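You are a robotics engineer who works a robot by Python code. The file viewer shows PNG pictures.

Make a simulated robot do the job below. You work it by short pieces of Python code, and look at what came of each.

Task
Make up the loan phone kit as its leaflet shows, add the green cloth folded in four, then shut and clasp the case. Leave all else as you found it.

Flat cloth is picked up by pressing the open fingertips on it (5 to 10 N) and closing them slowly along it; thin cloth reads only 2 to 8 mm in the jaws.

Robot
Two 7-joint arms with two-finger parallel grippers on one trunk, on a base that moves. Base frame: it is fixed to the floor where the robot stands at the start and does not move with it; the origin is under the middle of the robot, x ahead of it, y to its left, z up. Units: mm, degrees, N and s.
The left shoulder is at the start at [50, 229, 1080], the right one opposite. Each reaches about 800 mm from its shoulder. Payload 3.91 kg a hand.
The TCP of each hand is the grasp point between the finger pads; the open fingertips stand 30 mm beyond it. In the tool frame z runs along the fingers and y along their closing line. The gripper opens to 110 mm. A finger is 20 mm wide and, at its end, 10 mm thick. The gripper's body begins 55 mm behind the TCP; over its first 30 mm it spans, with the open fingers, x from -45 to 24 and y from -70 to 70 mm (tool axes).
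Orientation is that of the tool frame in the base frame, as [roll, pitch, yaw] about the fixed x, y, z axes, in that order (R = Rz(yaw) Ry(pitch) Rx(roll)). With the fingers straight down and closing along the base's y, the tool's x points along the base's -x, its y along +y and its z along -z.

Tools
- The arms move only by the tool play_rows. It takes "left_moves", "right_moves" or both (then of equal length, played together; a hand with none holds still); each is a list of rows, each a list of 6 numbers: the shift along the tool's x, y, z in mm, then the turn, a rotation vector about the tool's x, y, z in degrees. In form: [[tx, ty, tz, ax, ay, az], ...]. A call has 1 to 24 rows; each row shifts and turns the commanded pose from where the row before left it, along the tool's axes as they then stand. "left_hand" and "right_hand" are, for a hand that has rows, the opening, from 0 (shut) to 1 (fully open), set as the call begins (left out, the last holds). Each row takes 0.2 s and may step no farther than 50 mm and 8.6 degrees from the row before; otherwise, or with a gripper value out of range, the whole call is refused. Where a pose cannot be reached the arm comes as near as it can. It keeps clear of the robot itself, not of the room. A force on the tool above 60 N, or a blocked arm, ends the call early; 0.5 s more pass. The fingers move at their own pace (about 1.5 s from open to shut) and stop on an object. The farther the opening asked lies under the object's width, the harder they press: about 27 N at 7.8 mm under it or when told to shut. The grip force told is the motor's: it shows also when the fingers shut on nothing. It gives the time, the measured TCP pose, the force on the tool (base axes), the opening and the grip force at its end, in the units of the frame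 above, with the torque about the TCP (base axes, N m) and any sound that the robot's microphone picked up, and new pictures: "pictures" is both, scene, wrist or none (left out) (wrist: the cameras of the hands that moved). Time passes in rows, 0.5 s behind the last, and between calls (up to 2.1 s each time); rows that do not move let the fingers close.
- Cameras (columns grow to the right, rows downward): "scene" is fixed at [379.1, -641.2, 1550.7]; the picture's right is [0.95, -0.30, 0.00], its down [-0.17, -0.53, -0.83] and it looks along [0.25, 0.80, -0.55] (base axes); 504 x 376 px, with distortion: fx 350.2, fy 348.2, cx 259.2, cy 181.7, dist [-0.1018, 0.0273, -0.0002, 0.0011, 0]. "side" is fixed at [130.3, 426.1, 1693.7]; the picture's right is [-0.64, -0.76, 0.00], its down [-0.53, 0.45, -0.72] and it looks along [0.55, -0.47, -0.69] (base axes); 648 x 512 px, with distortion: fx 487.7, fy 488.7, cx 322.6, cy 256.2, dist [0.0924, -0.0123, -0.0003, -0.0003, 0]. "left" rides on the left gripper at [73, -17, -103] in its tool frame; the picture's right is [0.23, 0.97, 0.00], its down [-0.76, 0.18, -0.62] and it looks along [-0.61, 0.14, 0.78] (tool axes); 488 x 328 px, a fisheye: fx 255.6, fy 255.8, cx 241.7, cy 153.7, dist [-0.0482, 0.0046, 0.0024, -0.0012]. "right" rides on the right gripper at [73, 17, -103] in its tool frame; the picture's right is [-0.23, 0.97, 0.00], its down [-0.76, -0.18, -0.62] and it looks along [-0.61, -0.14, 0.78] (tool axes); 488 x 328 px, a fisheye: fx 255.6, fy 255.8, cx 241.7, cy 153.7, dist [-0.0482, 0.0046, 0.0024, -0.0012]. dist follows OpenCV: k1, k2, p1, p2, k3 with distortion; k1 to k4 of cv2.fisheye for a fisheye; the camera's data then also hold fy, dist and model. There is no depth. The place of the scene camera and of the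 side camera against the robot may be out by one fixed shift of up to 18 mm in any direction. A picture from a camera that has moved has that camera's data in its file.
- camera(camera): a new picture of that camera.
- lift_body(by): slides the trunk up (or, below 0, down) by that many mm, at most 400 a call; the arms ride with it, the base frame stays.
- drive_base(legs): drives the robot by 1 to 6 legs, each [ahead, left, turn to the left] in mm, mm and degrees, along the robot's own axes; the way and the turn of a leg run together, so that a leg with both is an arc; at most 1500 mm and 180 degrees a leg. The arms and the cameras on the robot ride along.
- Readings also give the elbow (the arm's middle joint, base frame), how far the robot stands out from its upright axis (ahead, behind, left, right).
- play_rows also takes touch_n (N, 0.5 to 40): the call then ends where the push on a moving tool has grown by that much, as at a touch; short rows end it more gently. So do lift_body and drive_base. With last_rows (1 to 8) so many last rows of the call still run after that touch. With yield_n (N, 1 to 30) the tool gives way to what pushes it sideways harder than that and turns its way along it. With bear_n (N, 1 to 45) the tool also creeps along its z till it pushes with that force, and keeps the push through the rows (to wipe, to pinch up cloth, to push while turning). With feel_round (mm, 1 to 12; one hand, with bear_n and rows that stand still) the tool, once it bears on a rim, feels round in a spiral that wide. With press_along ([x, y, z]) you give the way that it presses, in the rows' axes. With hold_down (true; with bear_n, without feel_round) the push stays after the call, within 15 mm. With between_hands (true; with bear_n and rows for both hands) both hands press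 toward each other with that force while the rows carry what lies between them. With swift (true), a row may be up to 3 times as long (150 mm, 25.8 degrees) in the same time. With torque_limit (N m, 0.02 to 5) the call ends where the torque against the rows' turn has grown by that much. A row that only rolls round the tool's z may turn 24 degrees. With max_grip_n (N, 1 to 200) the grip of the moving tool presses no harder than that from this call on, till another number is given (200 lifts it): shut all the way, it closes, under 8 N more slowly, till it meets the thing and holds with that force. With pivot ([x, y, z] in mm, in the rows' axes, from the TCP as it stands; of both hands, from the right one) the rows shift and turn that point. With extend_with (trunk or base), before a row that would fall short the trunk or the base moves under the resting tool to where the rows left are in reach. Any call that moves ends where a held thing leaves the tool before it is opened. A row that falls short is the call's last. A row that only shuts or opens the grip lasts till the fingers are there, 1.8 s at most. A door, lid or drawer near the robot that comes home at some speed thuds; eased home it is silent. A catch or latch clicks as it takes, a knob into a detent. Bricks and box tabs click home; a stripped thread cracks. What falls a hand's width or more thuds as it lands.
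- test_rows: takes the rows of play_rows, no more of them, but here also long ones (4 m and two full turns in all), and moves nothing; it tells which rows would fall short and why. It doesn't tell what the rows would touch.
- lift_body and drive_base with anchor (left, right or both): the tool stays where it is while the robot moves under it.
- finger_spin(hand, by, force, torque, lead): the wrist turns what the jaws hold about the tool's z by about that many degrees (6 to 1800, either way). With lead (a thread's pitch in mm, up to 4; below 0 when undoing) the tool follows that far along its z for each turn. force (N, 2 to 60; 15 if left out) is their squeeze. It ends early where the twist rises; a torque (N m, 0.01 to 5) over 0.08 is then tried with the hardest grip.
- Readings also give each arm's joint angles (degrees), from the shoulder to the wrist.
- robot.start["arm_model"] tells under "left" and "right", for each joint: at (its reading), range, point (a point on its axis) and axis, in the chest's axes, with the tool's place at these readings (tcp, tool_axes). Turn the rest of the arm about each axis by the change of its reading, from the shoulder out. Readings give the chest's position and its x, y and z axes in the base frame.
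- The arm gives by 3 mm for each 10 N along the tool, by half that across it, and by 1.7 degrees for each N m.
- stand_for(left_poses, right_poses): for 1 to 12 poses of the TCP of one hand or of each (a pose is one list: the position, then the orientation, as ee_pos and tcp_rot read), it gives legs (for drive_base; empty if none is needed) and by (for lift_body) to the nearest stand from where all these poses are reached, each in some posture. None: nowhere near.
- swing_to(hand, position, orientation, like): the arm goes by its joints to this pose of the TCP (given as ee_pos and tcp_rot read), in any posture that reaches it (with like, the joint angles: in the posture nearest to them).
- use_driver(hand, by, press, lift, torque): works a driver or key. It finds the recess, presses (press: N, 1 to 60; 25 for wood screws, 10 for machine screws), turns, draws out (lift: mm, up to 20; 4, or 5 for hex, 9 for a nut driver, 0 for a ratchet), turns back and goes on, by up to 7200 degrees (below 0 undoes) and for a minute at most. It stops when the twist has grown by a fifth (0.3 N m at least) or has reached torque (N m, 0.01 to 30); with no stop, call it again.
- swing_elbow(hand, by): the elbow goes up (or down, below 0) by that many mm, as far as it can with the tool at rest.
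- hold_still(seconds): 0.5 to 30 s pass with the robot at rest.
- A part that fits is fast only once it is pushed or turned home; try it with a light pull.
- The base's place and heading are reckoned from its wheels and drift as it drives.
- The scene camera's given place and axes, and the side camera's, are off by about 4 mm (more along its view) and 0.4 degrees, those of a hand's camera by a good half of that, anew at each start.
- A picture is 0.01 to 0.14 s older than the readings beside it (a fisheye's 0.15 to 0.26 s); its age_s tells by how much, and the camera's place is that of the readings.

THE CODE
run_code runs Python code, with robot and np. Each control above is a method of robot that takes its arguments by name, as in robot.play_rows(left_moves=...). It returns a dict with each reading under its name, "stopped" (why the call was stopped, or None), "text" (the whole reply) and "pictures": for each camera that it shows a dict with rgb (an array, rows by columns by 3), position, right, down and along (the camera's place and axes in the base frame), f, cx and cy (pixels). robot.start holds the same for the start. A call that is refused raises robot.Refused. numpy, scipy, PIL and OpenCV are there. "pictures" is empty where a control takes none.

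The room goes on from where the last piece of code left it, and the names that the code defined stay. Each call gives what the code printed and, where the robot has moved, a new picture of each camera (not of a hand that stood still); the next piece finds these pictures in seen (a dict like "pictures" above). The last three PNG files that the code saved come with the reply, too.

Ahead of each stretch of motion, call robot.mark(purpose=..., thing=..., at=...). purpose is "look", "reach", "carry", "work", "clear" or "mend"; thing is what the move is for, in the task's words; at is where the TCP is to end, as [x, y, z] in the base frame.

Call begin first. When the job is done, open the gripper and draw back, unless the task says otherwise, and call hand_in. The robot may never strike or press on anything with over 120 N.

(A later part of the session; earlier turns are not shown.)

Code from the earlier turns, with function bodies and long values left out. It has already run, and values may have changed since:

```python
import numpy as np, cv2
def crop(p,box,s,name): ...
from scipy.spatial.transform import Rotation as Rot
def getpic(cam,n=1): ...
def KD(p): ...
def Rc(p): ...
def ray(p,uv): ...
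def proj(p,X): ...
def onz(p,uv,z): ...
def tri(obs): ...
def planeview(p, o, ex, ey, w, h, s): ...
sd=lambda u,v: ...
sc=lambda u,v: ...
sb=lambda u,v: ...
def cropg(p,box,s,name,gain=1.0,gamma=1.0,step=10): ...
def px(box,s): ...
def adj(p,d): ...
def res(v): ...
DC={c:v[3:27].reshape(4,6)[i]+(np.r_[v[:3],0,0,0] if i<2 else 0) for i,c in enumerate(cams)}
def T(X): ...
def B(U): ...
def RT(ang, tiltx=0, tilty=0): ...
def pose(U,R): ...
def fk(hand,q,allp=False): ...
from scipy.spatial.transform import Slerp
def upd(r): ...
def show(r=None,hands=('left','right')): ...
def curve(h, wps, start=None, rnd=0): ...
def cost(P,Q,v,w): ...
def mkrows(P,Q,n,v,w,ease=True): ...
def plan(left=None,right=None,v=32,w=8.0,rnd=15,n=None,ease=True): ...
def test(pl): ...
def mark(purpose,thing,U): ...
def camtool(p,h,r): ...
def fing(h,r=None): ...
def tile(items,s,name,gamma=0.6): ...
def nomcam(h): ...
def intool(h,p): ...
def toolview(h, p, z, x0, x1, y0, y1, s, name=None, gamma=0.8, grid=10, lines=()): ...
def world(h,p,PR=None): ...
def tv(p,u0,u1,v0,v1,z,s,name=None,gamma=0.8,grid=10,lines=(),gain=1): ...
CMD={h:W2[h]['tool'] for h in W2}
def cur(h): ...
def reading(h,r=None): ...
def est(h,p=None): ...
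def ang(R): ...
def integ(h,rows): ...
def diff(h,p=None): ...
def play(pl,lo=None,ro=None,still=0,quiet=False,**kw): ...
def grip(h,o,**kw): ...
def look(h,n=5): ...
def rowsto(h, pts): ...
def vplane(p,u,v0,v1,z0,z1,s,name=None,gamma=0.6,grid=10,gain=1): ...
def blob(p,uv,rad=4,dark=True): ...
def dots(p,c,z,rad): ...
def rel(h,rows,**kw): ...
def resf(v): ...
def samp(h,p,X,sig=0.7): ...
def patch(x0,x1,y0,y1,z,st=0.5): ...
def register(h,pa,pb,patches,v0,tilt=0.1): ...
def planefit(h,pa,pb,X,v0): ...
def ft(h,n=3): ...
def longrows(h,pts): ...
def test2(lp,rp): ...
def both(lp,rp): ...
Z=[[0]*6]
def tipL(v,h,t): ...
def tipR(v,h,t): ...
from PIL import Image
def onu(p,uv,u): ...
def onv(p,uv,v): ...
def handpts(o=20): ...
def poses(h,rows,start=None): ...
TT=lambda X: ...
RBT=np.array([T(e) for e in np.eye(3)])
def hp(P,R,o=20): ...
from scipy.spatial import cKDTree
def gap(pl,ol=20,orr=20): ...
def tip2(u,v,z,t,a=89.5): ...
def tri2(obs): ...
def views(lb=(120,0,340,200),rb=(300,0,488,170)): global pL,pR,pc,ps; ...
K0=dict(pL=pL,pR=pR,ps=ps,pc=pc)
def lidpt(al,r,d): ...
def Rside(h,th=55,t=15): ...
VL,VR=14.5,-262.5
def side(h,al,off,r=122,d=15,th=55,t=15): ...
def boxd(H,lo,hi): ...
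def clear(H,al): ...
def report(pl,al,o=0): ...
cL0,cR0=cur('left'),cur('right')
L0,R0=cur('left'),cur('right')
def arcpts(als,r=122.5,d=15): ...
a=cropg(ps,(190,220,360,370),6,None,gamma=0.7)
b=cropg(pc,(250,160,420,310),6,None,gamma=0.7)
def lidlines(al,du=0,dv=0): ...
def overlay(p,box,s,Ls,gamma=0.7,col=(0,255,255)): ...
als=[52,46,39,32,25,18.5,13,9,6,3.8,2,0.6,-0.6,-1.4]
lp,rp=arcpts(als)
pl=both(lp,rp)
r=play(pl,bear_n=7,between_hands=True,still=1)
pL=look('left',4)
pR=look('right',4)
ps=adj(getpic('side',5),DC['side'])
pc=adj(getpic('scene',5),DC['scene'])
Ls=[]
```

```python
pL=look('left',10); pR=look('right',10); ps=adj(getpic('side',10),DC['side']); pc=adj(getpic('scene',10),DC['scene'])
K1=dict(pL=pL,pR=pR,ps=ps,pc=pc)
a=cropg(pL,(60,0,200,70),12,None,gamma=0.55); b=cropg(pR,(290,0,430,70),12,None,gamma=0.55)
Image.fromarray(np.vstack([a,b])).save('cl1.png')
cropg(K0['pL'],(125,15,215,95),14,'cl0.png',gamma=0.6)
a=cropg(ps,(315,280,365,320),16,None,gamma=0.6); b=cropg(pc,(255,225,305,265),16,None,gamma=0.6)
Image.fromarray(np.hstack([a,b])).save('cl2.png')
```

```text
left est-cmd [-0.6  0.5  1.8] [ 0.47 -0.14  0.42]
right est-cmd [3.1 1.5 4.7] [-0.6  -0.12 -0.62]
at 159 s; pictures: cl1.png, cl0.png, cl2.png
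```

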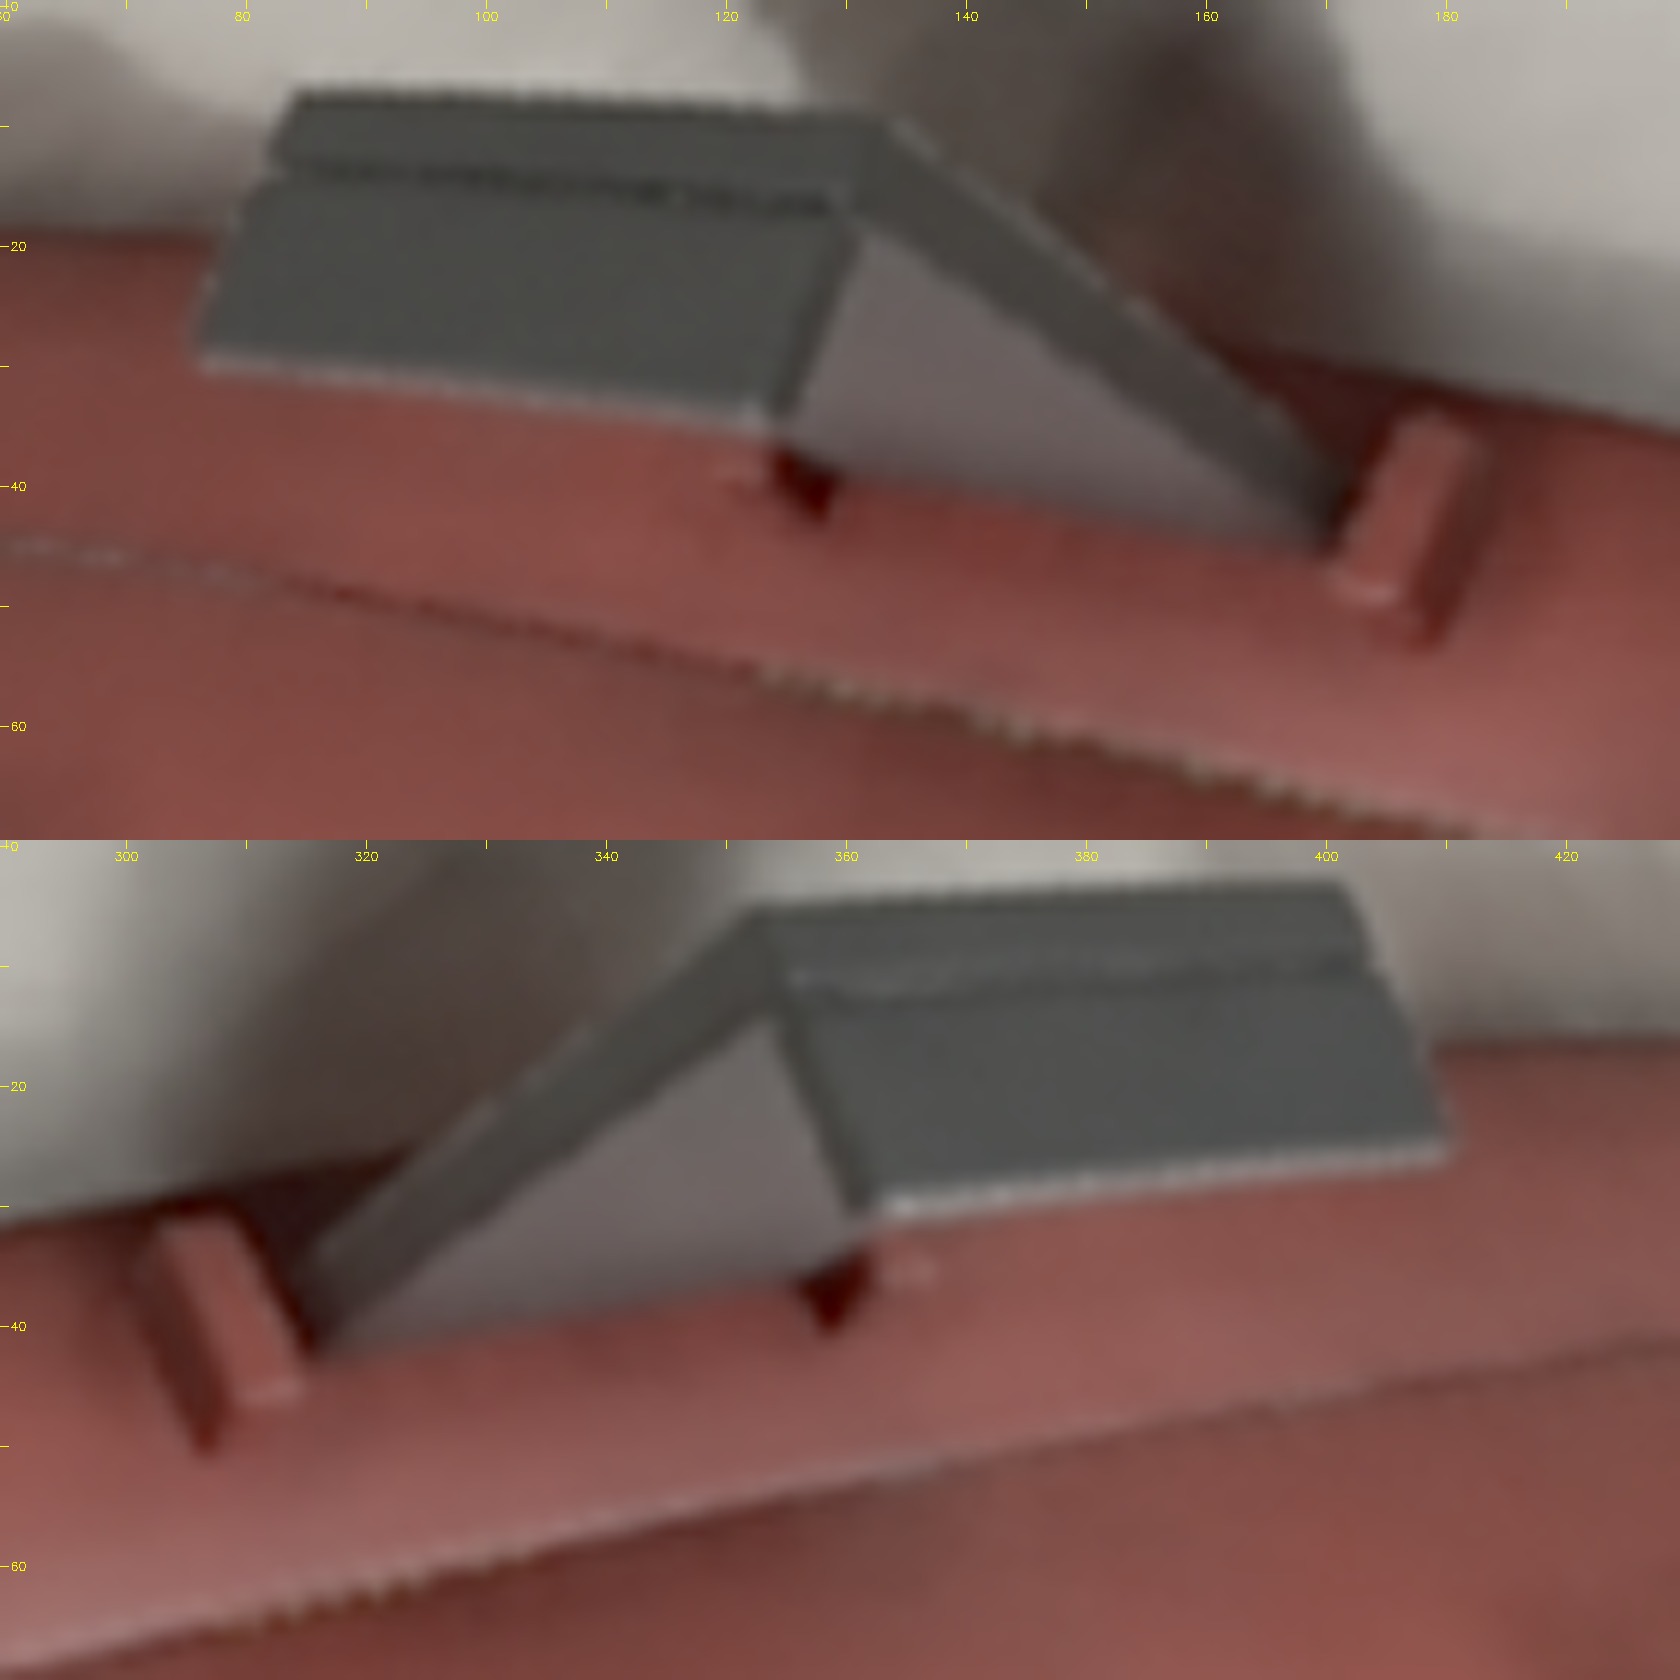

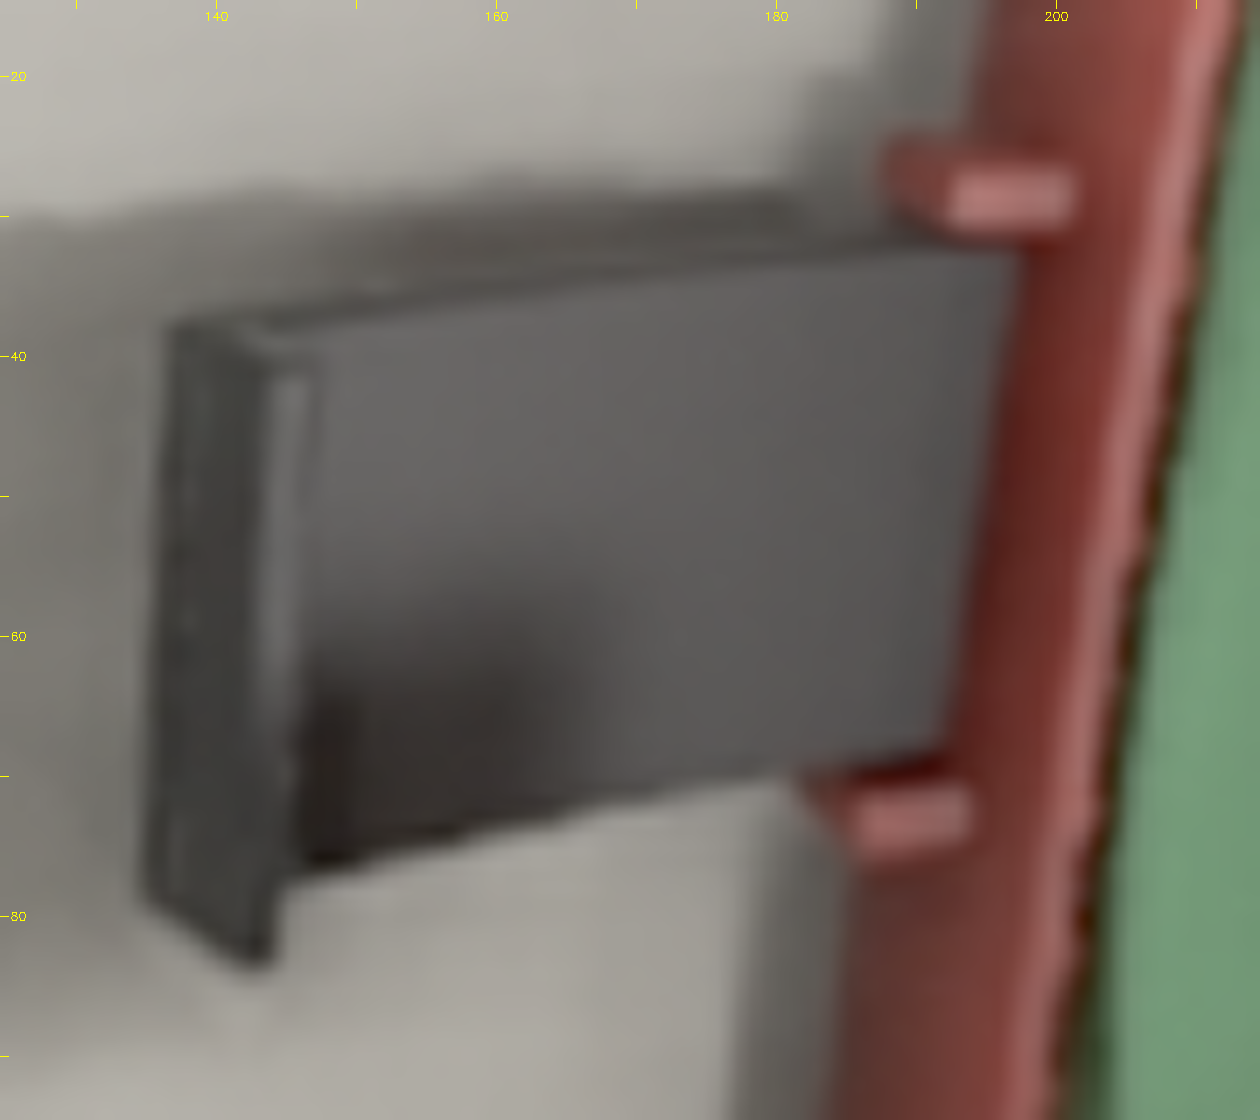

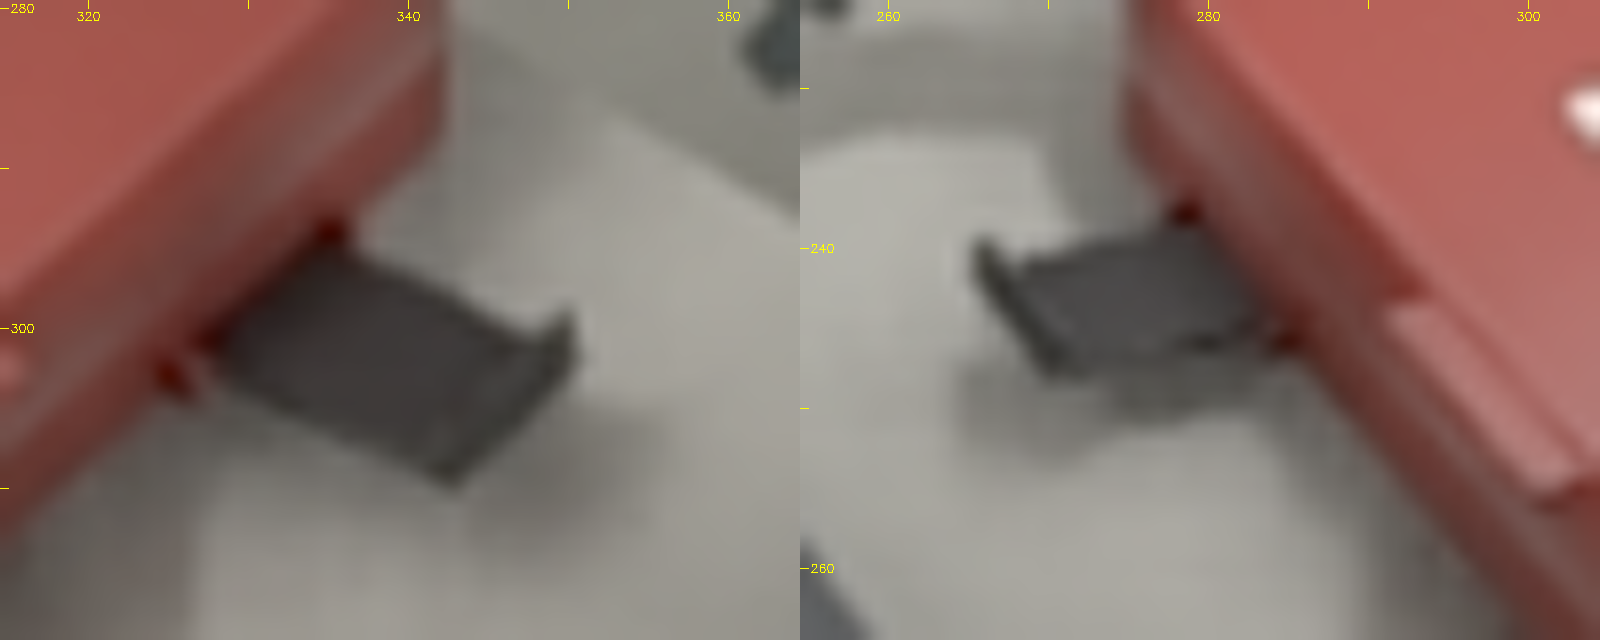

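```python
p0=K0['pL']
print('LEFT clasp')
print(' end bottom L',tri2([(pL,(132,8.7)),(p0,(136.3,37.5))]))
print(' end bottom R',tri2([(pL,(84,6.8)),(p0,(134.4,78.5))]))
print(' hook top L',tri2([(pL,(123.3,35)),(p0,(144.5,40))]))
print(' hook top R',tri2([(pL,(75.5,29.5)),(p0,(143.5,84)),(pc,(270,245))]))
print(' root top L',tri2([(pL,(170,46.3)),(p0,(197.3,32.3))]))
print(' lug L top front',tri2([(pL,(173.5,49)),(p0,(192.5,28.5))]))
print(' lug L top back',tri2([(pL,(176.5,53)),(p0,(201.3,28.5))]))
print(' lug L bottom front',tri2([(pL,(181,34)),(p0,(187.5,24))]))
print('RIGHT clasp')
print(' end bottom R',tri2([(pR,(352.3,4.8)),(ps,(350.7,302.5))]))
print(' end bottom L',tri2([(pR,(401.3,2.7)),(ps,(342.8,310.2))]))
print(' hook top R',tri2([(pR,(361.7,31)),(ps,(350.2,298.8))]))
print(' root top R',tri2([(pR,(315.5,43.3)),(ps,(335.5,295))]))
for nm,p,pts in (('L',pL,[(132,8.7),(84,6.8),(123.3,35),(75.5,29.5)]),('R',pR,[(352.3,4.8),(401.3,2.7),(361.7,31),(411,26)])):
    print(nm,onu(p,pts[:2],632).round(1).tolist(),onu(p,pts[2:],635).round(1).tolist())
a=vplane(pL,682,-130,30,790,870,6); b=vplane(pR,682,-280,-120,790,870,6)
Image.fromarray(np.vstack([a,b])).save('front.png')
Image.fromarray(np.hstack([tv(ps,610,850,-290,40,851,2.8,grid=20),tv(pc,610,850,-290,40,851,2.8,grid=20)])).save('top.png')
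```

```text
LEFT clasp
 end bottom L (array([631.3, -25.4, 814.9]), [[2.1, 1.0], [-1.1, 1.2]])
 end bottom R (array([631.1, -56.8, 815.6]), [[2.2, 0.9], [-1.3, 1.3]])
 hook top L (array([633.4, -24.2, 827.1]), [[1.9, 0.8], [-0.9, 1.1]])
 hook top R (array([629.4, -52.1, 830.7]), [[-0.3, 3.9], [-6.2, -1.7], [1.1, -0.1]])
 root top L (array([683.5, -26. , 809.5]), [[2.6, 1.3], [-1.4, 1.8]])
 lug L top front (array([677.1, -21. , 812.8]), [[1.0, 0.5], [-0.5, 0.7]])
 lug L top back (array([685.4, -21.6, 812. ]), [[1.6, 0.8], [-0.8, 1.2]])
 lug L bottom front (array([677.5, -20.2, 802.4]), [[2.1, 1.1], [-1.0, 1.4]])
RIGHT clasp
 end bottom R (array([ 627.5, -225.9,  814.4]), [[-1.3, 4.1], [0.2, 0.8]])
 end bottom L (array([ 626.4, -194.9,  815.3]), [[-1.3, 3.9], [0.4, 0.9]])
 hook top R (array([ 630.1, -226.1,  825.9]), [[-1.3, 3.5], [0.1, 0.7]])
 root top R (array([ 673.5, -225.3,  809.9]), [[-0.4, 1.1], [0.0, 0.3]])
L [[632.0, -27.4, 814.2], [632.0, -60.1, 814.6]] [[635.0, -26.7, 826.2], [635.0, -60.3, 826.6]]
R [[632.0, -219.8, 809.8], [632.0, -184.6, 809.7]] [[635.0, -220.3, 822.4], [635.0, -183.9, 822.7]]
at 159 s; pictures: front.png, top.png
```

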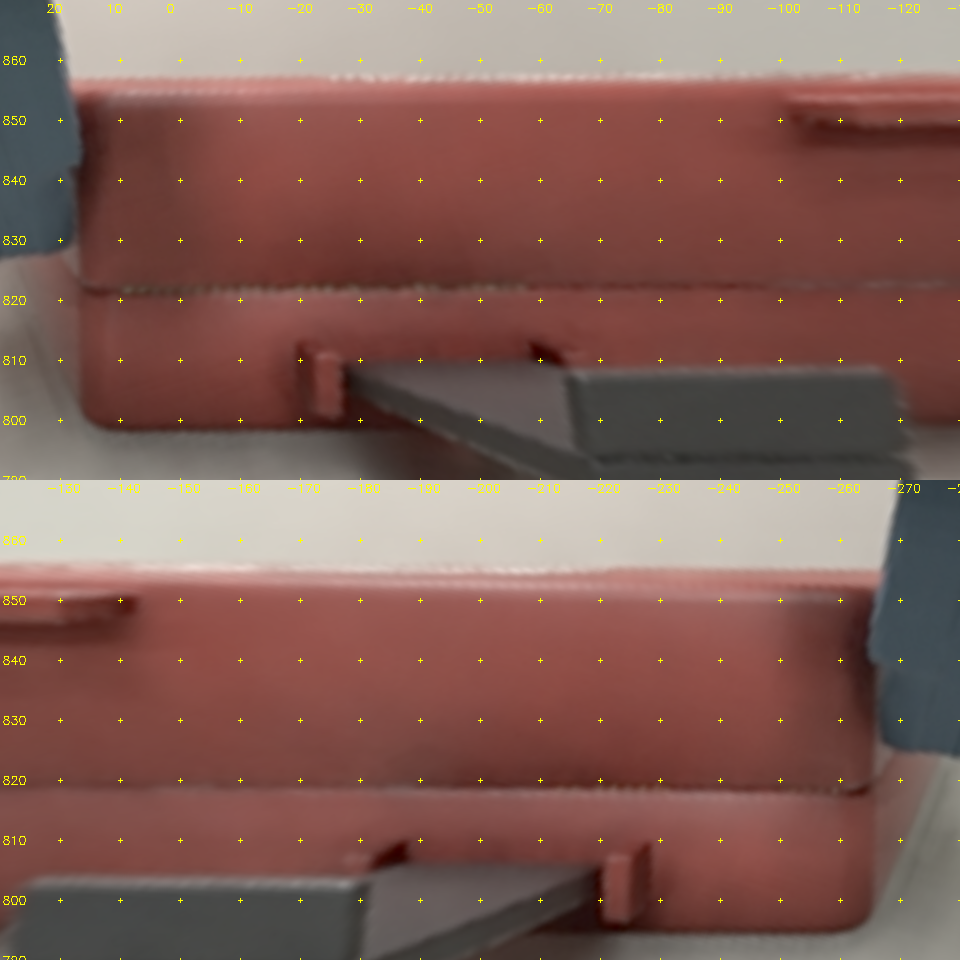

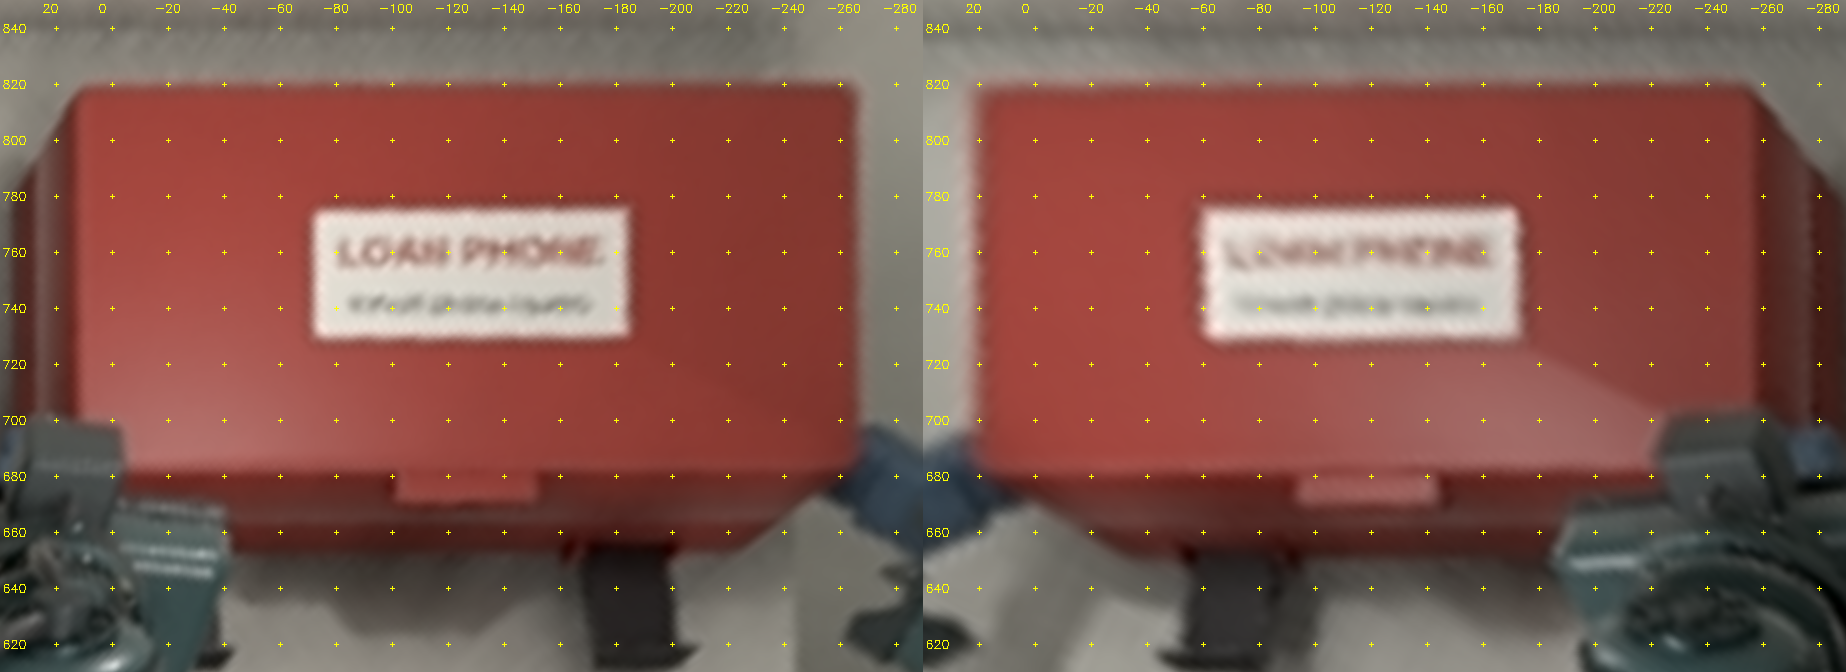

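```python
LT=855.3
def edgepose(u,v,z,th=28):
    # pose from the leading (forward) edge of the shut fingertips
    R=RT(180,0,-th); return (np.array([u,v,z],float)-30*T(R[:,2])+10*T(R[:,0]),R)
def holdpose(h,u,v,gapz,th=25,t=25):
    R=Rside(h,th,t); tips=np.array([[x,y,30] for x in (-10,10) for y in (-9,9)])@R.T@RBT
    c=tips[np.argmin(tips[:,2])]; return (np.array([u,v,LT+gapz])-c,R)
def clear2(H,skip=None):
    return dict(case=boxd(H,(681,-263,800),(819,15,LT)),tab=boxd(H,(670,-148,849),(682,-98,LT)),shelf=boxd(H,(746,-263,1108),(880,168,1400)),rack=boxd(H,(515,-279,800),(579,-8,813)),table=H[:,2].min()-801.3,
      clasp=min(boxd(H,(628,-57,804),(682,-24,829)),boxd(H,(627,-226,804),(682,-192,829))))
def report2(pl,o=0):
    for k in pl:
        C=[clear2(hp(P,R,o)) for P,R in poses(k[:-6],pl[k])]
        print(k,{n:round(float(min(c[n] for c in C)),1) for n in C[0]}); print('   case',[int(c['case']) for c in C])
L1,R1=cur('left'),cur('right'); UL1,UR1=T(L1[0]),T(R1[0])
EL=edgepose(618,-40,824); HR=holdpose('right',712,-140,6)
sl=lambda a,b,f: Slerp([0,1],Rot.from_matrix([a,b]))(f).as_matrix()
lp=[(UL1+[-4,10,3],L1[1]),(UL1+[-45,6,16],sl(L1[1],EL[1],0.35)),(EL[0]+[2,20,16],sl(L1[1],EL[1],0.85)),EL]
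rp=[(UR1+[-2,-10,5],R1[1]),(UR1+[6,-8,42],sl(R1[1],HR[1],0.3)),(HR[0]+[0,-30,10],sl(R1[1],HR[1],0.9)),HR]
pl=plan(left=lp,right=rp,v=20,w=6,rnd=8); test(pl); print(gap(pl,0,0)); report2(pl)
for E in [(630,-40,813),(650,-40,838),(678,-40,851)]:
    U,R=edgepose(*E); print(E,int(cKDTree(hp(B(U),R,0)).query(hp(B(HR[0]-[0,0,6]),HR[1],0))[0].min()))
print(HR[0].round(1),EL[0].round(1))
```

```text
left_moves 11
right_moves 11
every row is in reach
[238, 240, 232, 208, 177, 146, 116, 91, 72, 61, 51]
left_moves {'case': 7.0, 'tab': 75.1, 'shelf': 199.1, 'rack': 19.6, 'table': 13.3, 'clasp': 9.1}
   case [7, 9, 12, 23, 30, 37, 46, 54, 60, 62, 63]
right_moves {'case': 5.6, 'tab': 29.7, 'shelf': 85.1, 'rack': 28.0, 'table': 25.9, 'clasp': 42.9}
   case [9, 9, 10, 7, 8, 10, 12, 14, 13, 8, 5]
(630, -40, 813) 50
(650, -40, 838) 22
(678, -40, 851) 10
[ 708.  -144.5  893.6] [595.1 -40.  845.8]
at 159 s; pictures: scene, side
```

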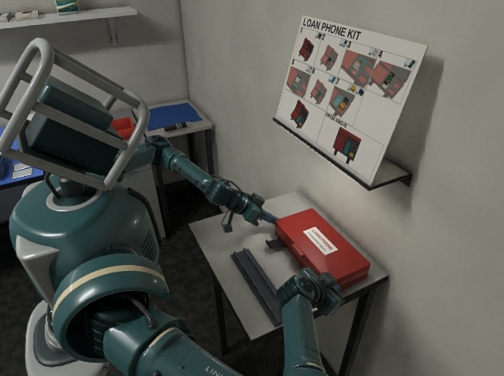

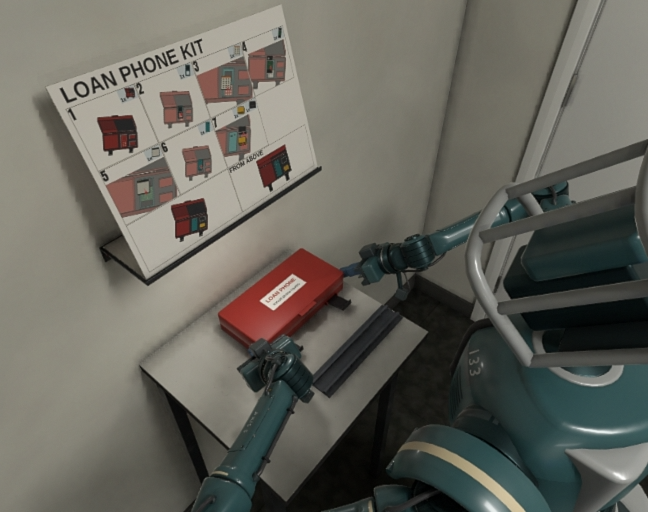

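```python
HR=holdpose('right',712,-158,5)
lp=[(UL1+[-4,11,3],L1[1]),(UL1+[-45,8,17],sl(L1[1],EL[1],0.35)),(EL[0]+[0,20,16],sl(L1[1],EL[1],0.85)),EL]
rp=[(UR1+[-2,-12,6],R1[1]),(UR1+[6,-11,44],sl(R1[1],HR[1],0.3)),(HR[0]+[0,-30,11],sl(R1[1],HR[1],0.9)),HR]
pl=plan(left=lp,right=rp,v=20,w=6,rnd=8); test(pl); print(gap(pl,0,0)); report2(pl)
mark('reach','left clasp',EL[0])
r=play(pl,still=2)
pL=look('left',1);pL=look('left',6); pR=look('right',4)
ps=adj(getpic('side',5),DC['side']); pc=adj(getpic('scene',5),DC['scene'])
cropg(pL,(150,20,350,170),7,'l3.png',gamma=0.6)
Image.fromarray(np.hstack([overlay(ps,(220,250,370,400),6,[]),overlay(pc,(230,160,380,310),6,[])])).save('sc3.png')
```

```text
left_moves 11
right_moves 11
every row is in reach
[239, 244, 241, 220, 189, 159, 131, 107, 85, 69, 63]
left_moves {'case': 7.5, 'tab': 75.1, 'shelf': 198.9, 'rack': 19.6, 'table': 13.3, 'clasp': 9.6}
   case [7, 11, 13, 24, 31, 38, 47, 56, 61, 62, 62]
right_moves {'case': 4.6, 'tab': 29.3, 'shelf': 85.5, 'rack': 26.4, 'table': 24.7, 'clasp': 45.3}
   case [10, 12, 13, 11, 9, 11, 13, 14, 12, 7, 4]
t 161.4 stopped None | base [173.3, -63.7, 9.8] chest [172.6, -58.1, 1082.9]
left T [591.6 -43.1 846.9] ang 179.7 z [ 0.471  0.005 -0.882] F [ 0.1  0.5 -0.1] M [ 0.    0.02 -0.02] open 0.2 grip 0.8 q [74.6, 25.3, -87.8, 117.1, 47.4, -92.9, 89.7]
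right T [ 710.3 -154.9  896.3] ang -180.0 z [ 0.376  0.419 -0.826] F [-0.3  0.1  0.3] M [-0.02 -0.02 -0.01] open 0.0 grip 0.0 q [89.0, 36.2, -93.9, 96.3, -100.1, 52.3, -122.0]
  >> left joints allow a turn about the tool's z of: [290.0, -120.0]
  >> right joints allow a turn about the tool's z of: [300.0, -50.0]
  cmd left [595.1 -40.  845.8] -180.0 meas-cmd [-3.5 -3.1  1.1] [ 0.35 -0.1  -0.11]
  cmd right [ 708.  -162.5  892.6] 180.0 meas-cmd [2.3 7.7 3.7] [-0.18  0.5  -0.08]
left est-cmd [-4.  -3.   0.2] [ 0.3  -0.12 -0.05]
left est-cmd [-4.  -3.   0.2] [ 0.3  -0.12 -0.05]
right est-cmd [2.9 7.9 4.3] [-0.19  0.49 -0.09]
at 161 s; pictures: scene, right, left, side, l3.png, sc3.png
```

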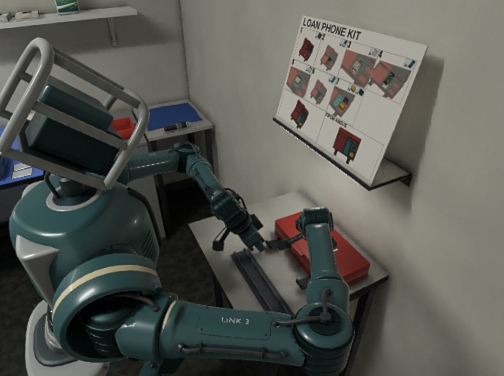

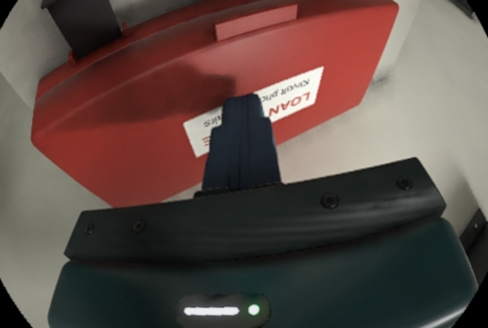

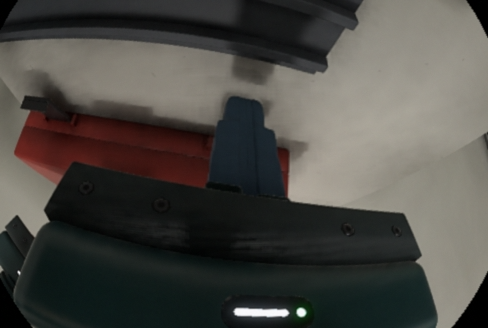

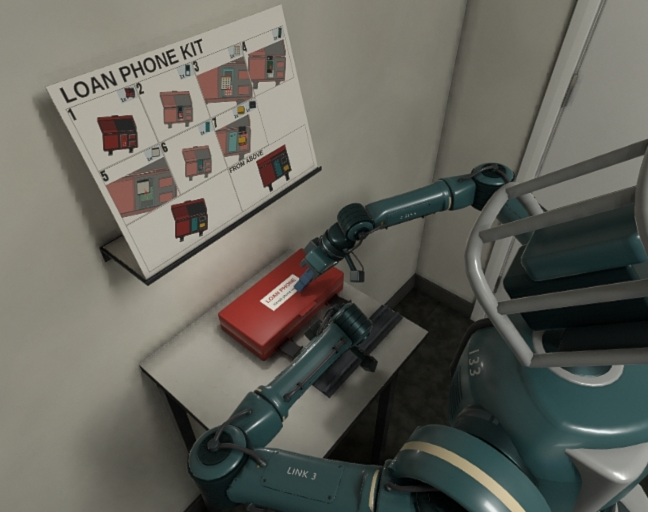

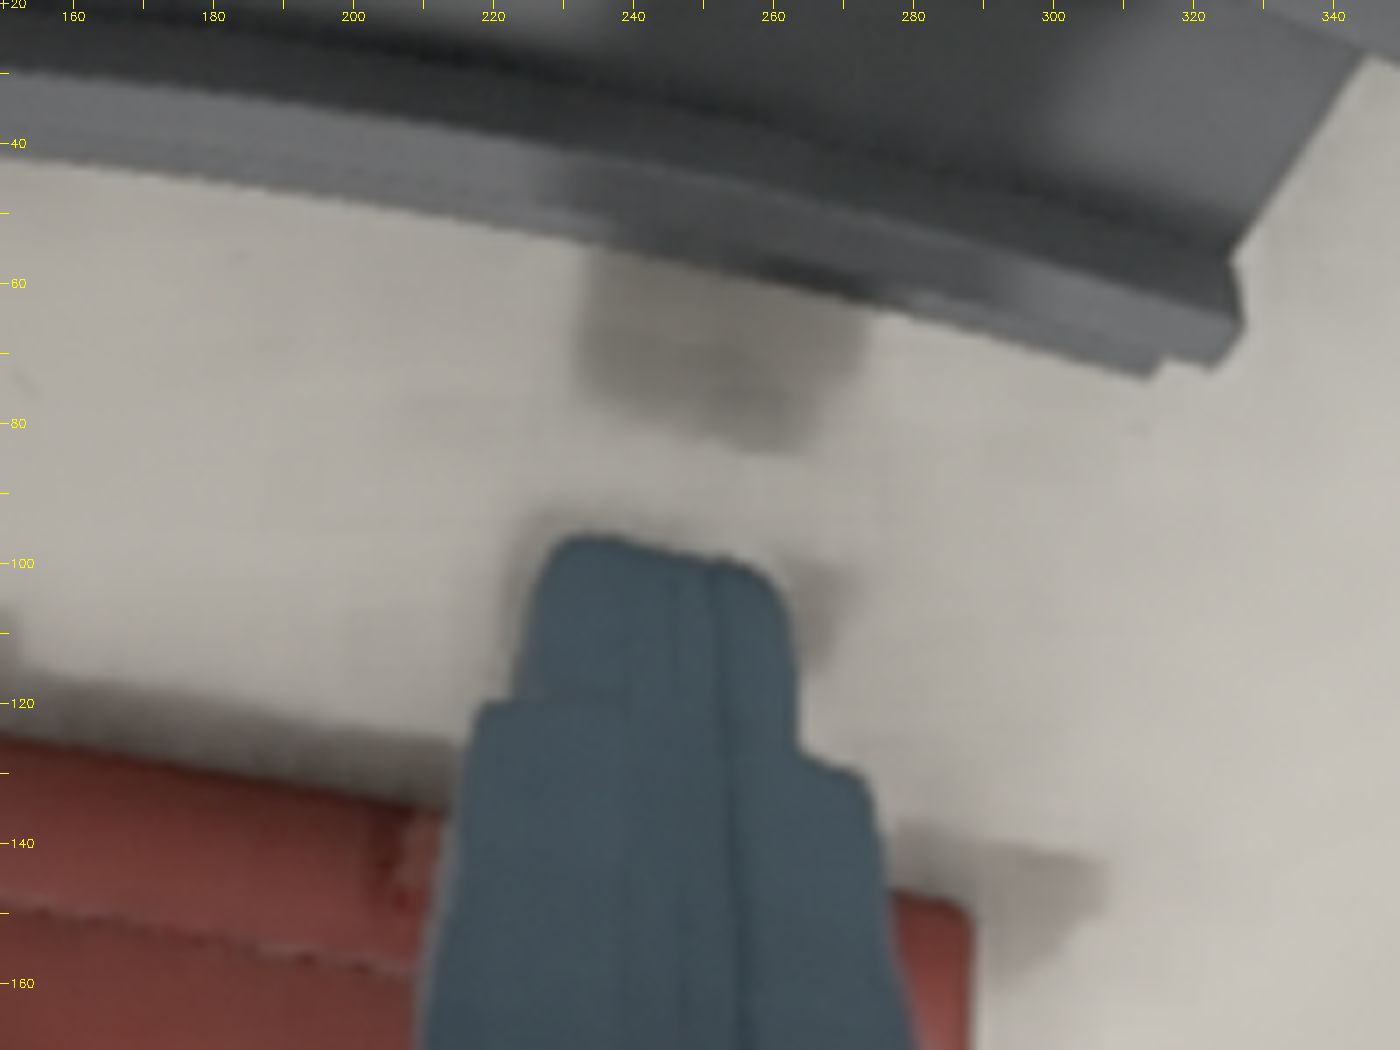

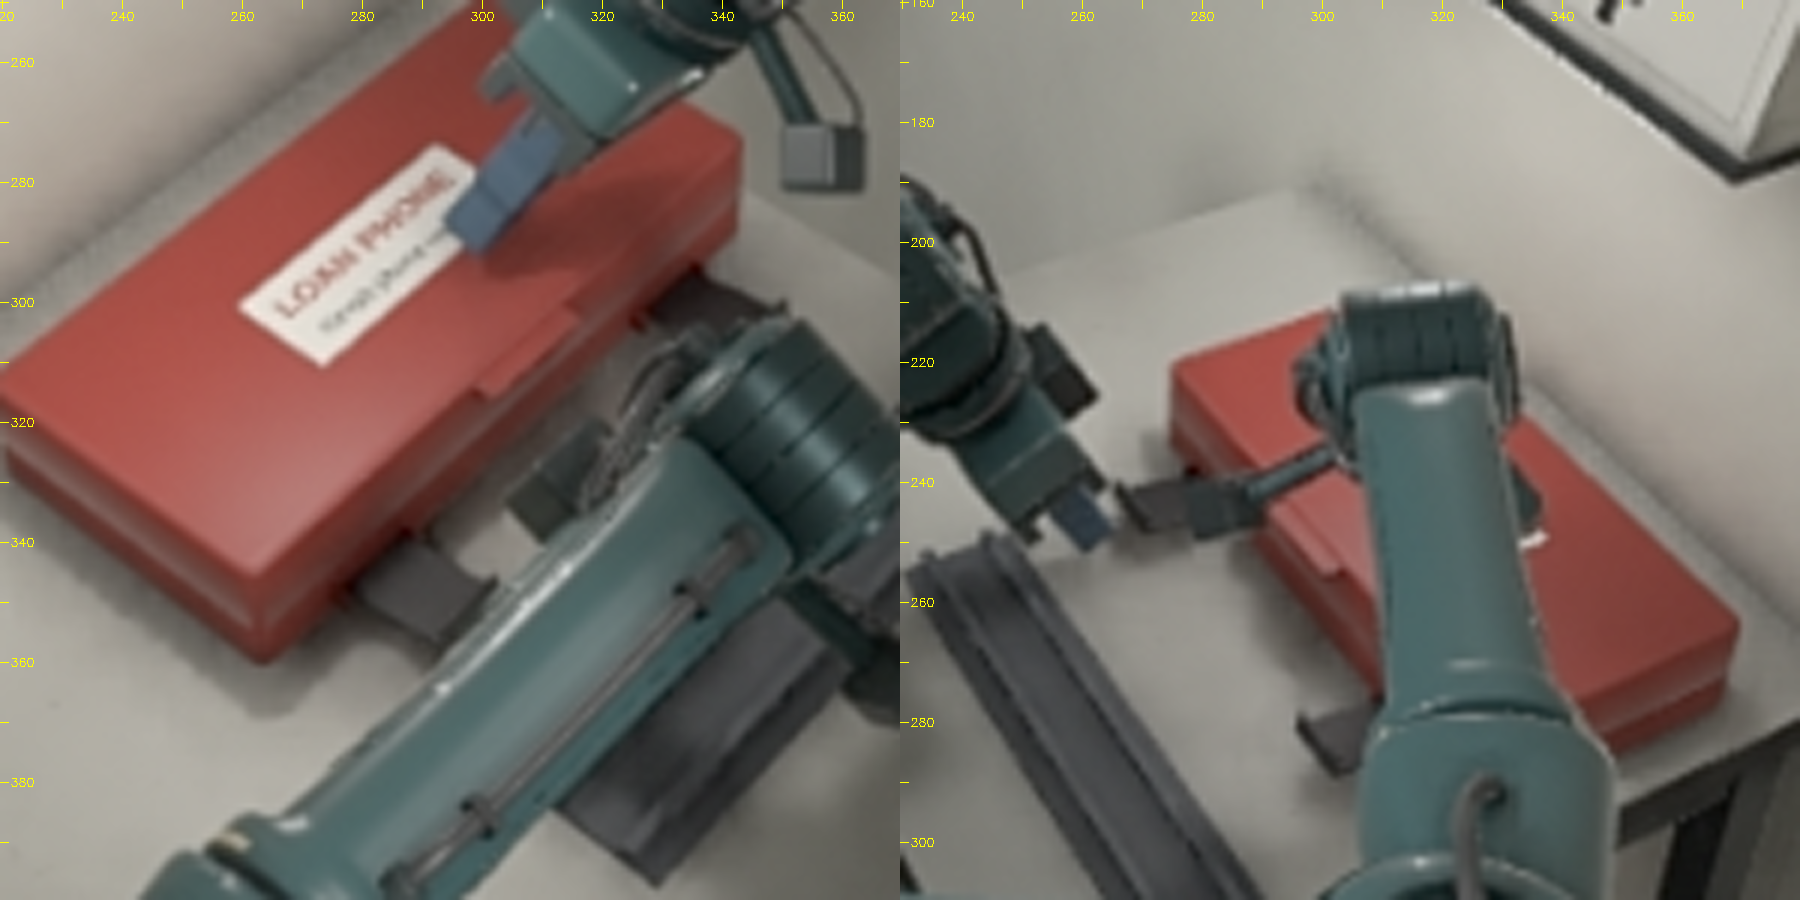

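```python
def rebase(h,n=3):
    p=look(h,n); P=0.5*(p['est'][0]+reading(h)[0]); CMD[h]=(P,cur(h)[1]); return T(P)
print(rebase('left').round(1),rebase('right').round(1))
UR=T(cur('right')[0]); RRh=cur('right')[1]
pl=both([edgepose(619,-41.5,818),edgepose(623,-40.5,814),edgepose(625,-40.5,813)],[(UR+[0,-3,-2.5],RRh),(UR+[0,-5,-4.5],RRh),(UR+[0,-6,-6],RRh)])
mark('reach','case lid',UR+[0,-6,-9])
r=play(pl)
cR=cur('right')
dn=[float(x) for x in RRh.T@np.array([0,0,-1.])]
mark('work','case lid',UR+[0,-6,-9])
r=play({'right_moves':Z*4},bear_n=15,press_along=dn,hold_down=True)
cL=cur('left')
mark('reach','left clasp',edgepose(632,-40.5,813)[0])
pl=rowsto('left',[edgepose(625+1.5*k,-40.5,813) for k in range(1,8)])
r=play(pl,touch_n=2)
print(r['text'][:900])
def Eof(h):
    P,R=reading(h); return T(P+30*R[:,2]-10*R[:,0])
print('E',Eof('left').round(1))
ps=adj(getpic('side',5),DC['side']); pc=adj(getpic('scene',5),DC['scene'])
Image.fromarray(np.hstack([overlay(ps,(260,310,330,380),12,[]),overlay(pc,(235,205,305,275),12,[])])).save('sc4.png')
```

```text
left est-cmd [-4.  -3.   0.2] [ 0.3  -0.12 -0.05]
right est-cmd [2.9 7.9 4.3] [-0.19  0.49 -0.09]
[591.3 -43.  846.4] [ 710.6 -154.8  896.6]
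t 162.3 stopped None | base [173.3, -63.7, 9.8] chest [172.7, -58.1, 1082.9]
left T [602.7 -41.4 835.9] ang 179.6 z [ 0.471  0.004 -0.882] F [ 0.5 -0.9  0.1] M [ 0.05 -0.02 -0.01] open 0.2 grip 0.2 q [73.7, 25.7, -88.4, 114.7, 46.3, -90.6, 87.9]
right T [ 710.5 -161.9  889.6] ang -180.0 z [ 0.378  0.418 -0.826] F [0.3 0.4 0.3] M [0.   0.   0.03] open 0.0 grip 0.1 q [88.4, 37.4, -94.1, 96.8, -100.4, 51.6, -122.7]
  >> left joints allow a turn about the tool's z of: [290.0, -140.0]
  >> right joints allow a turn about the tool's z of: [300.0, -50.0]
  cmd left [602.1 -40.5 834.8] 180.0 meas-cmd [ 0.6 -0.9  1.1] [ 0.35 -0.1  -0.21]
  cmd right [ 710.6 -160.8  890.6] 180.0 meas-cmd [-0.1 -1.1 -1. ] [-0.27  0.4  -0.13]
t 163.3 stopped None | base [173.3, -63.7, 9.8] chest [172.1, -58.4, 1082.6]
right T [ 709.8 -163.   887.3] ang -180.0 z [ 0.386  0.423 -0.82 ] F [-2.  -2.  14.3] M [0.03 0.02 0.02] open 0.0 grip 0.1 q [87.7, 37.6, -94.2, 96.9, -101.3, 50.7, -122.5]
  >> right joints allow a turn about the tool's z of: [300.0, -50.0]
  cmd right [ 709.8 -163.   887.3] -180.0 meas-cmd [0. 0. 0.] [0. 0. 0.]
t 164.9 stopped stopped in row 5 (left hand): the force on the tool changed by as much as was asked; the commanded pose now lies on the row's line, as far along as the tool got | base [173.3, -63.7, 9.8] chest [173.1, -59.8, 1082.5]
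left T [608.1 -40.7 836.2] ang 179.7 z [ 0.474  0.004 -0.88 ] F [0.3 0.5 0.2] M [-0.01  0.   -0.01] open 0.2 grip 0.5 q [74.7, 25.7, -89.2, 113.8, 46.9, -89.6, 87.9]
  >> left joints allow a turn about the tool's z of: [290.0, -140.0]
  >> stopped in row 5 (left hand): the force on the tool changed by as much as was asked; the commanded pose now lies on the row's line, as far along as the tool got
  cmd left [608.1 -40.7 836.2] 179.7 meas-cmd [0. 0. 0.] [0. 0. 0.]
time_s: 164.9
left_ee_pos: [606.2, 63.4, 836.2]
left_tcp_rot: [179.6, 28.3, -170.5]
left_ft_force: [0.2, 0.5, 0.2]
left_torque: [-0.01, 0.0, -0.01]
left_opening: 0.2
left_gripper_force: 0.5
left_joint angles: [74.7, 25.7, -89.2, 113.8, 46.9, -89.6, 87.9]
left_elbow: [437.7, 338.7, 1007.0]
right_ee_pos: [727.2, -39.8, 887.3]
right_tcp_rot: [154.9, 25.1, -170.3]
right_ft_force: [-1.3, -1.7, 14.4]
right_still pressing with: 15
right_torque: [0.02, -0.02, -0.03]
right_opening: 0.0
right_gripper_force: 0.0
right_joint angles: [87.7, 37.6, -94.1, 97.0, -101.3, 50.7, -122.6]
right_elbow: [545.1, -402.9, 1073.7]
left joints allow a turn about the tool's z of: [290.0, -140.0]
trunk travel left (down, up): [-302.0, 201.0]
robot x, y, heading: [173.3, -63.7, 9.8]
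stands out: [570.0, 295.0, 399.0, 465.0]
chest position: [173.1, -59.8, 1082.5]
chest axes: [[0.9854, 0.1704, 0.0015], [-0.1704, 0.9854, 
E [631.2 -40.6 814.5]
at 165 s; pictures: scene, right, left, side, sc4.png
```

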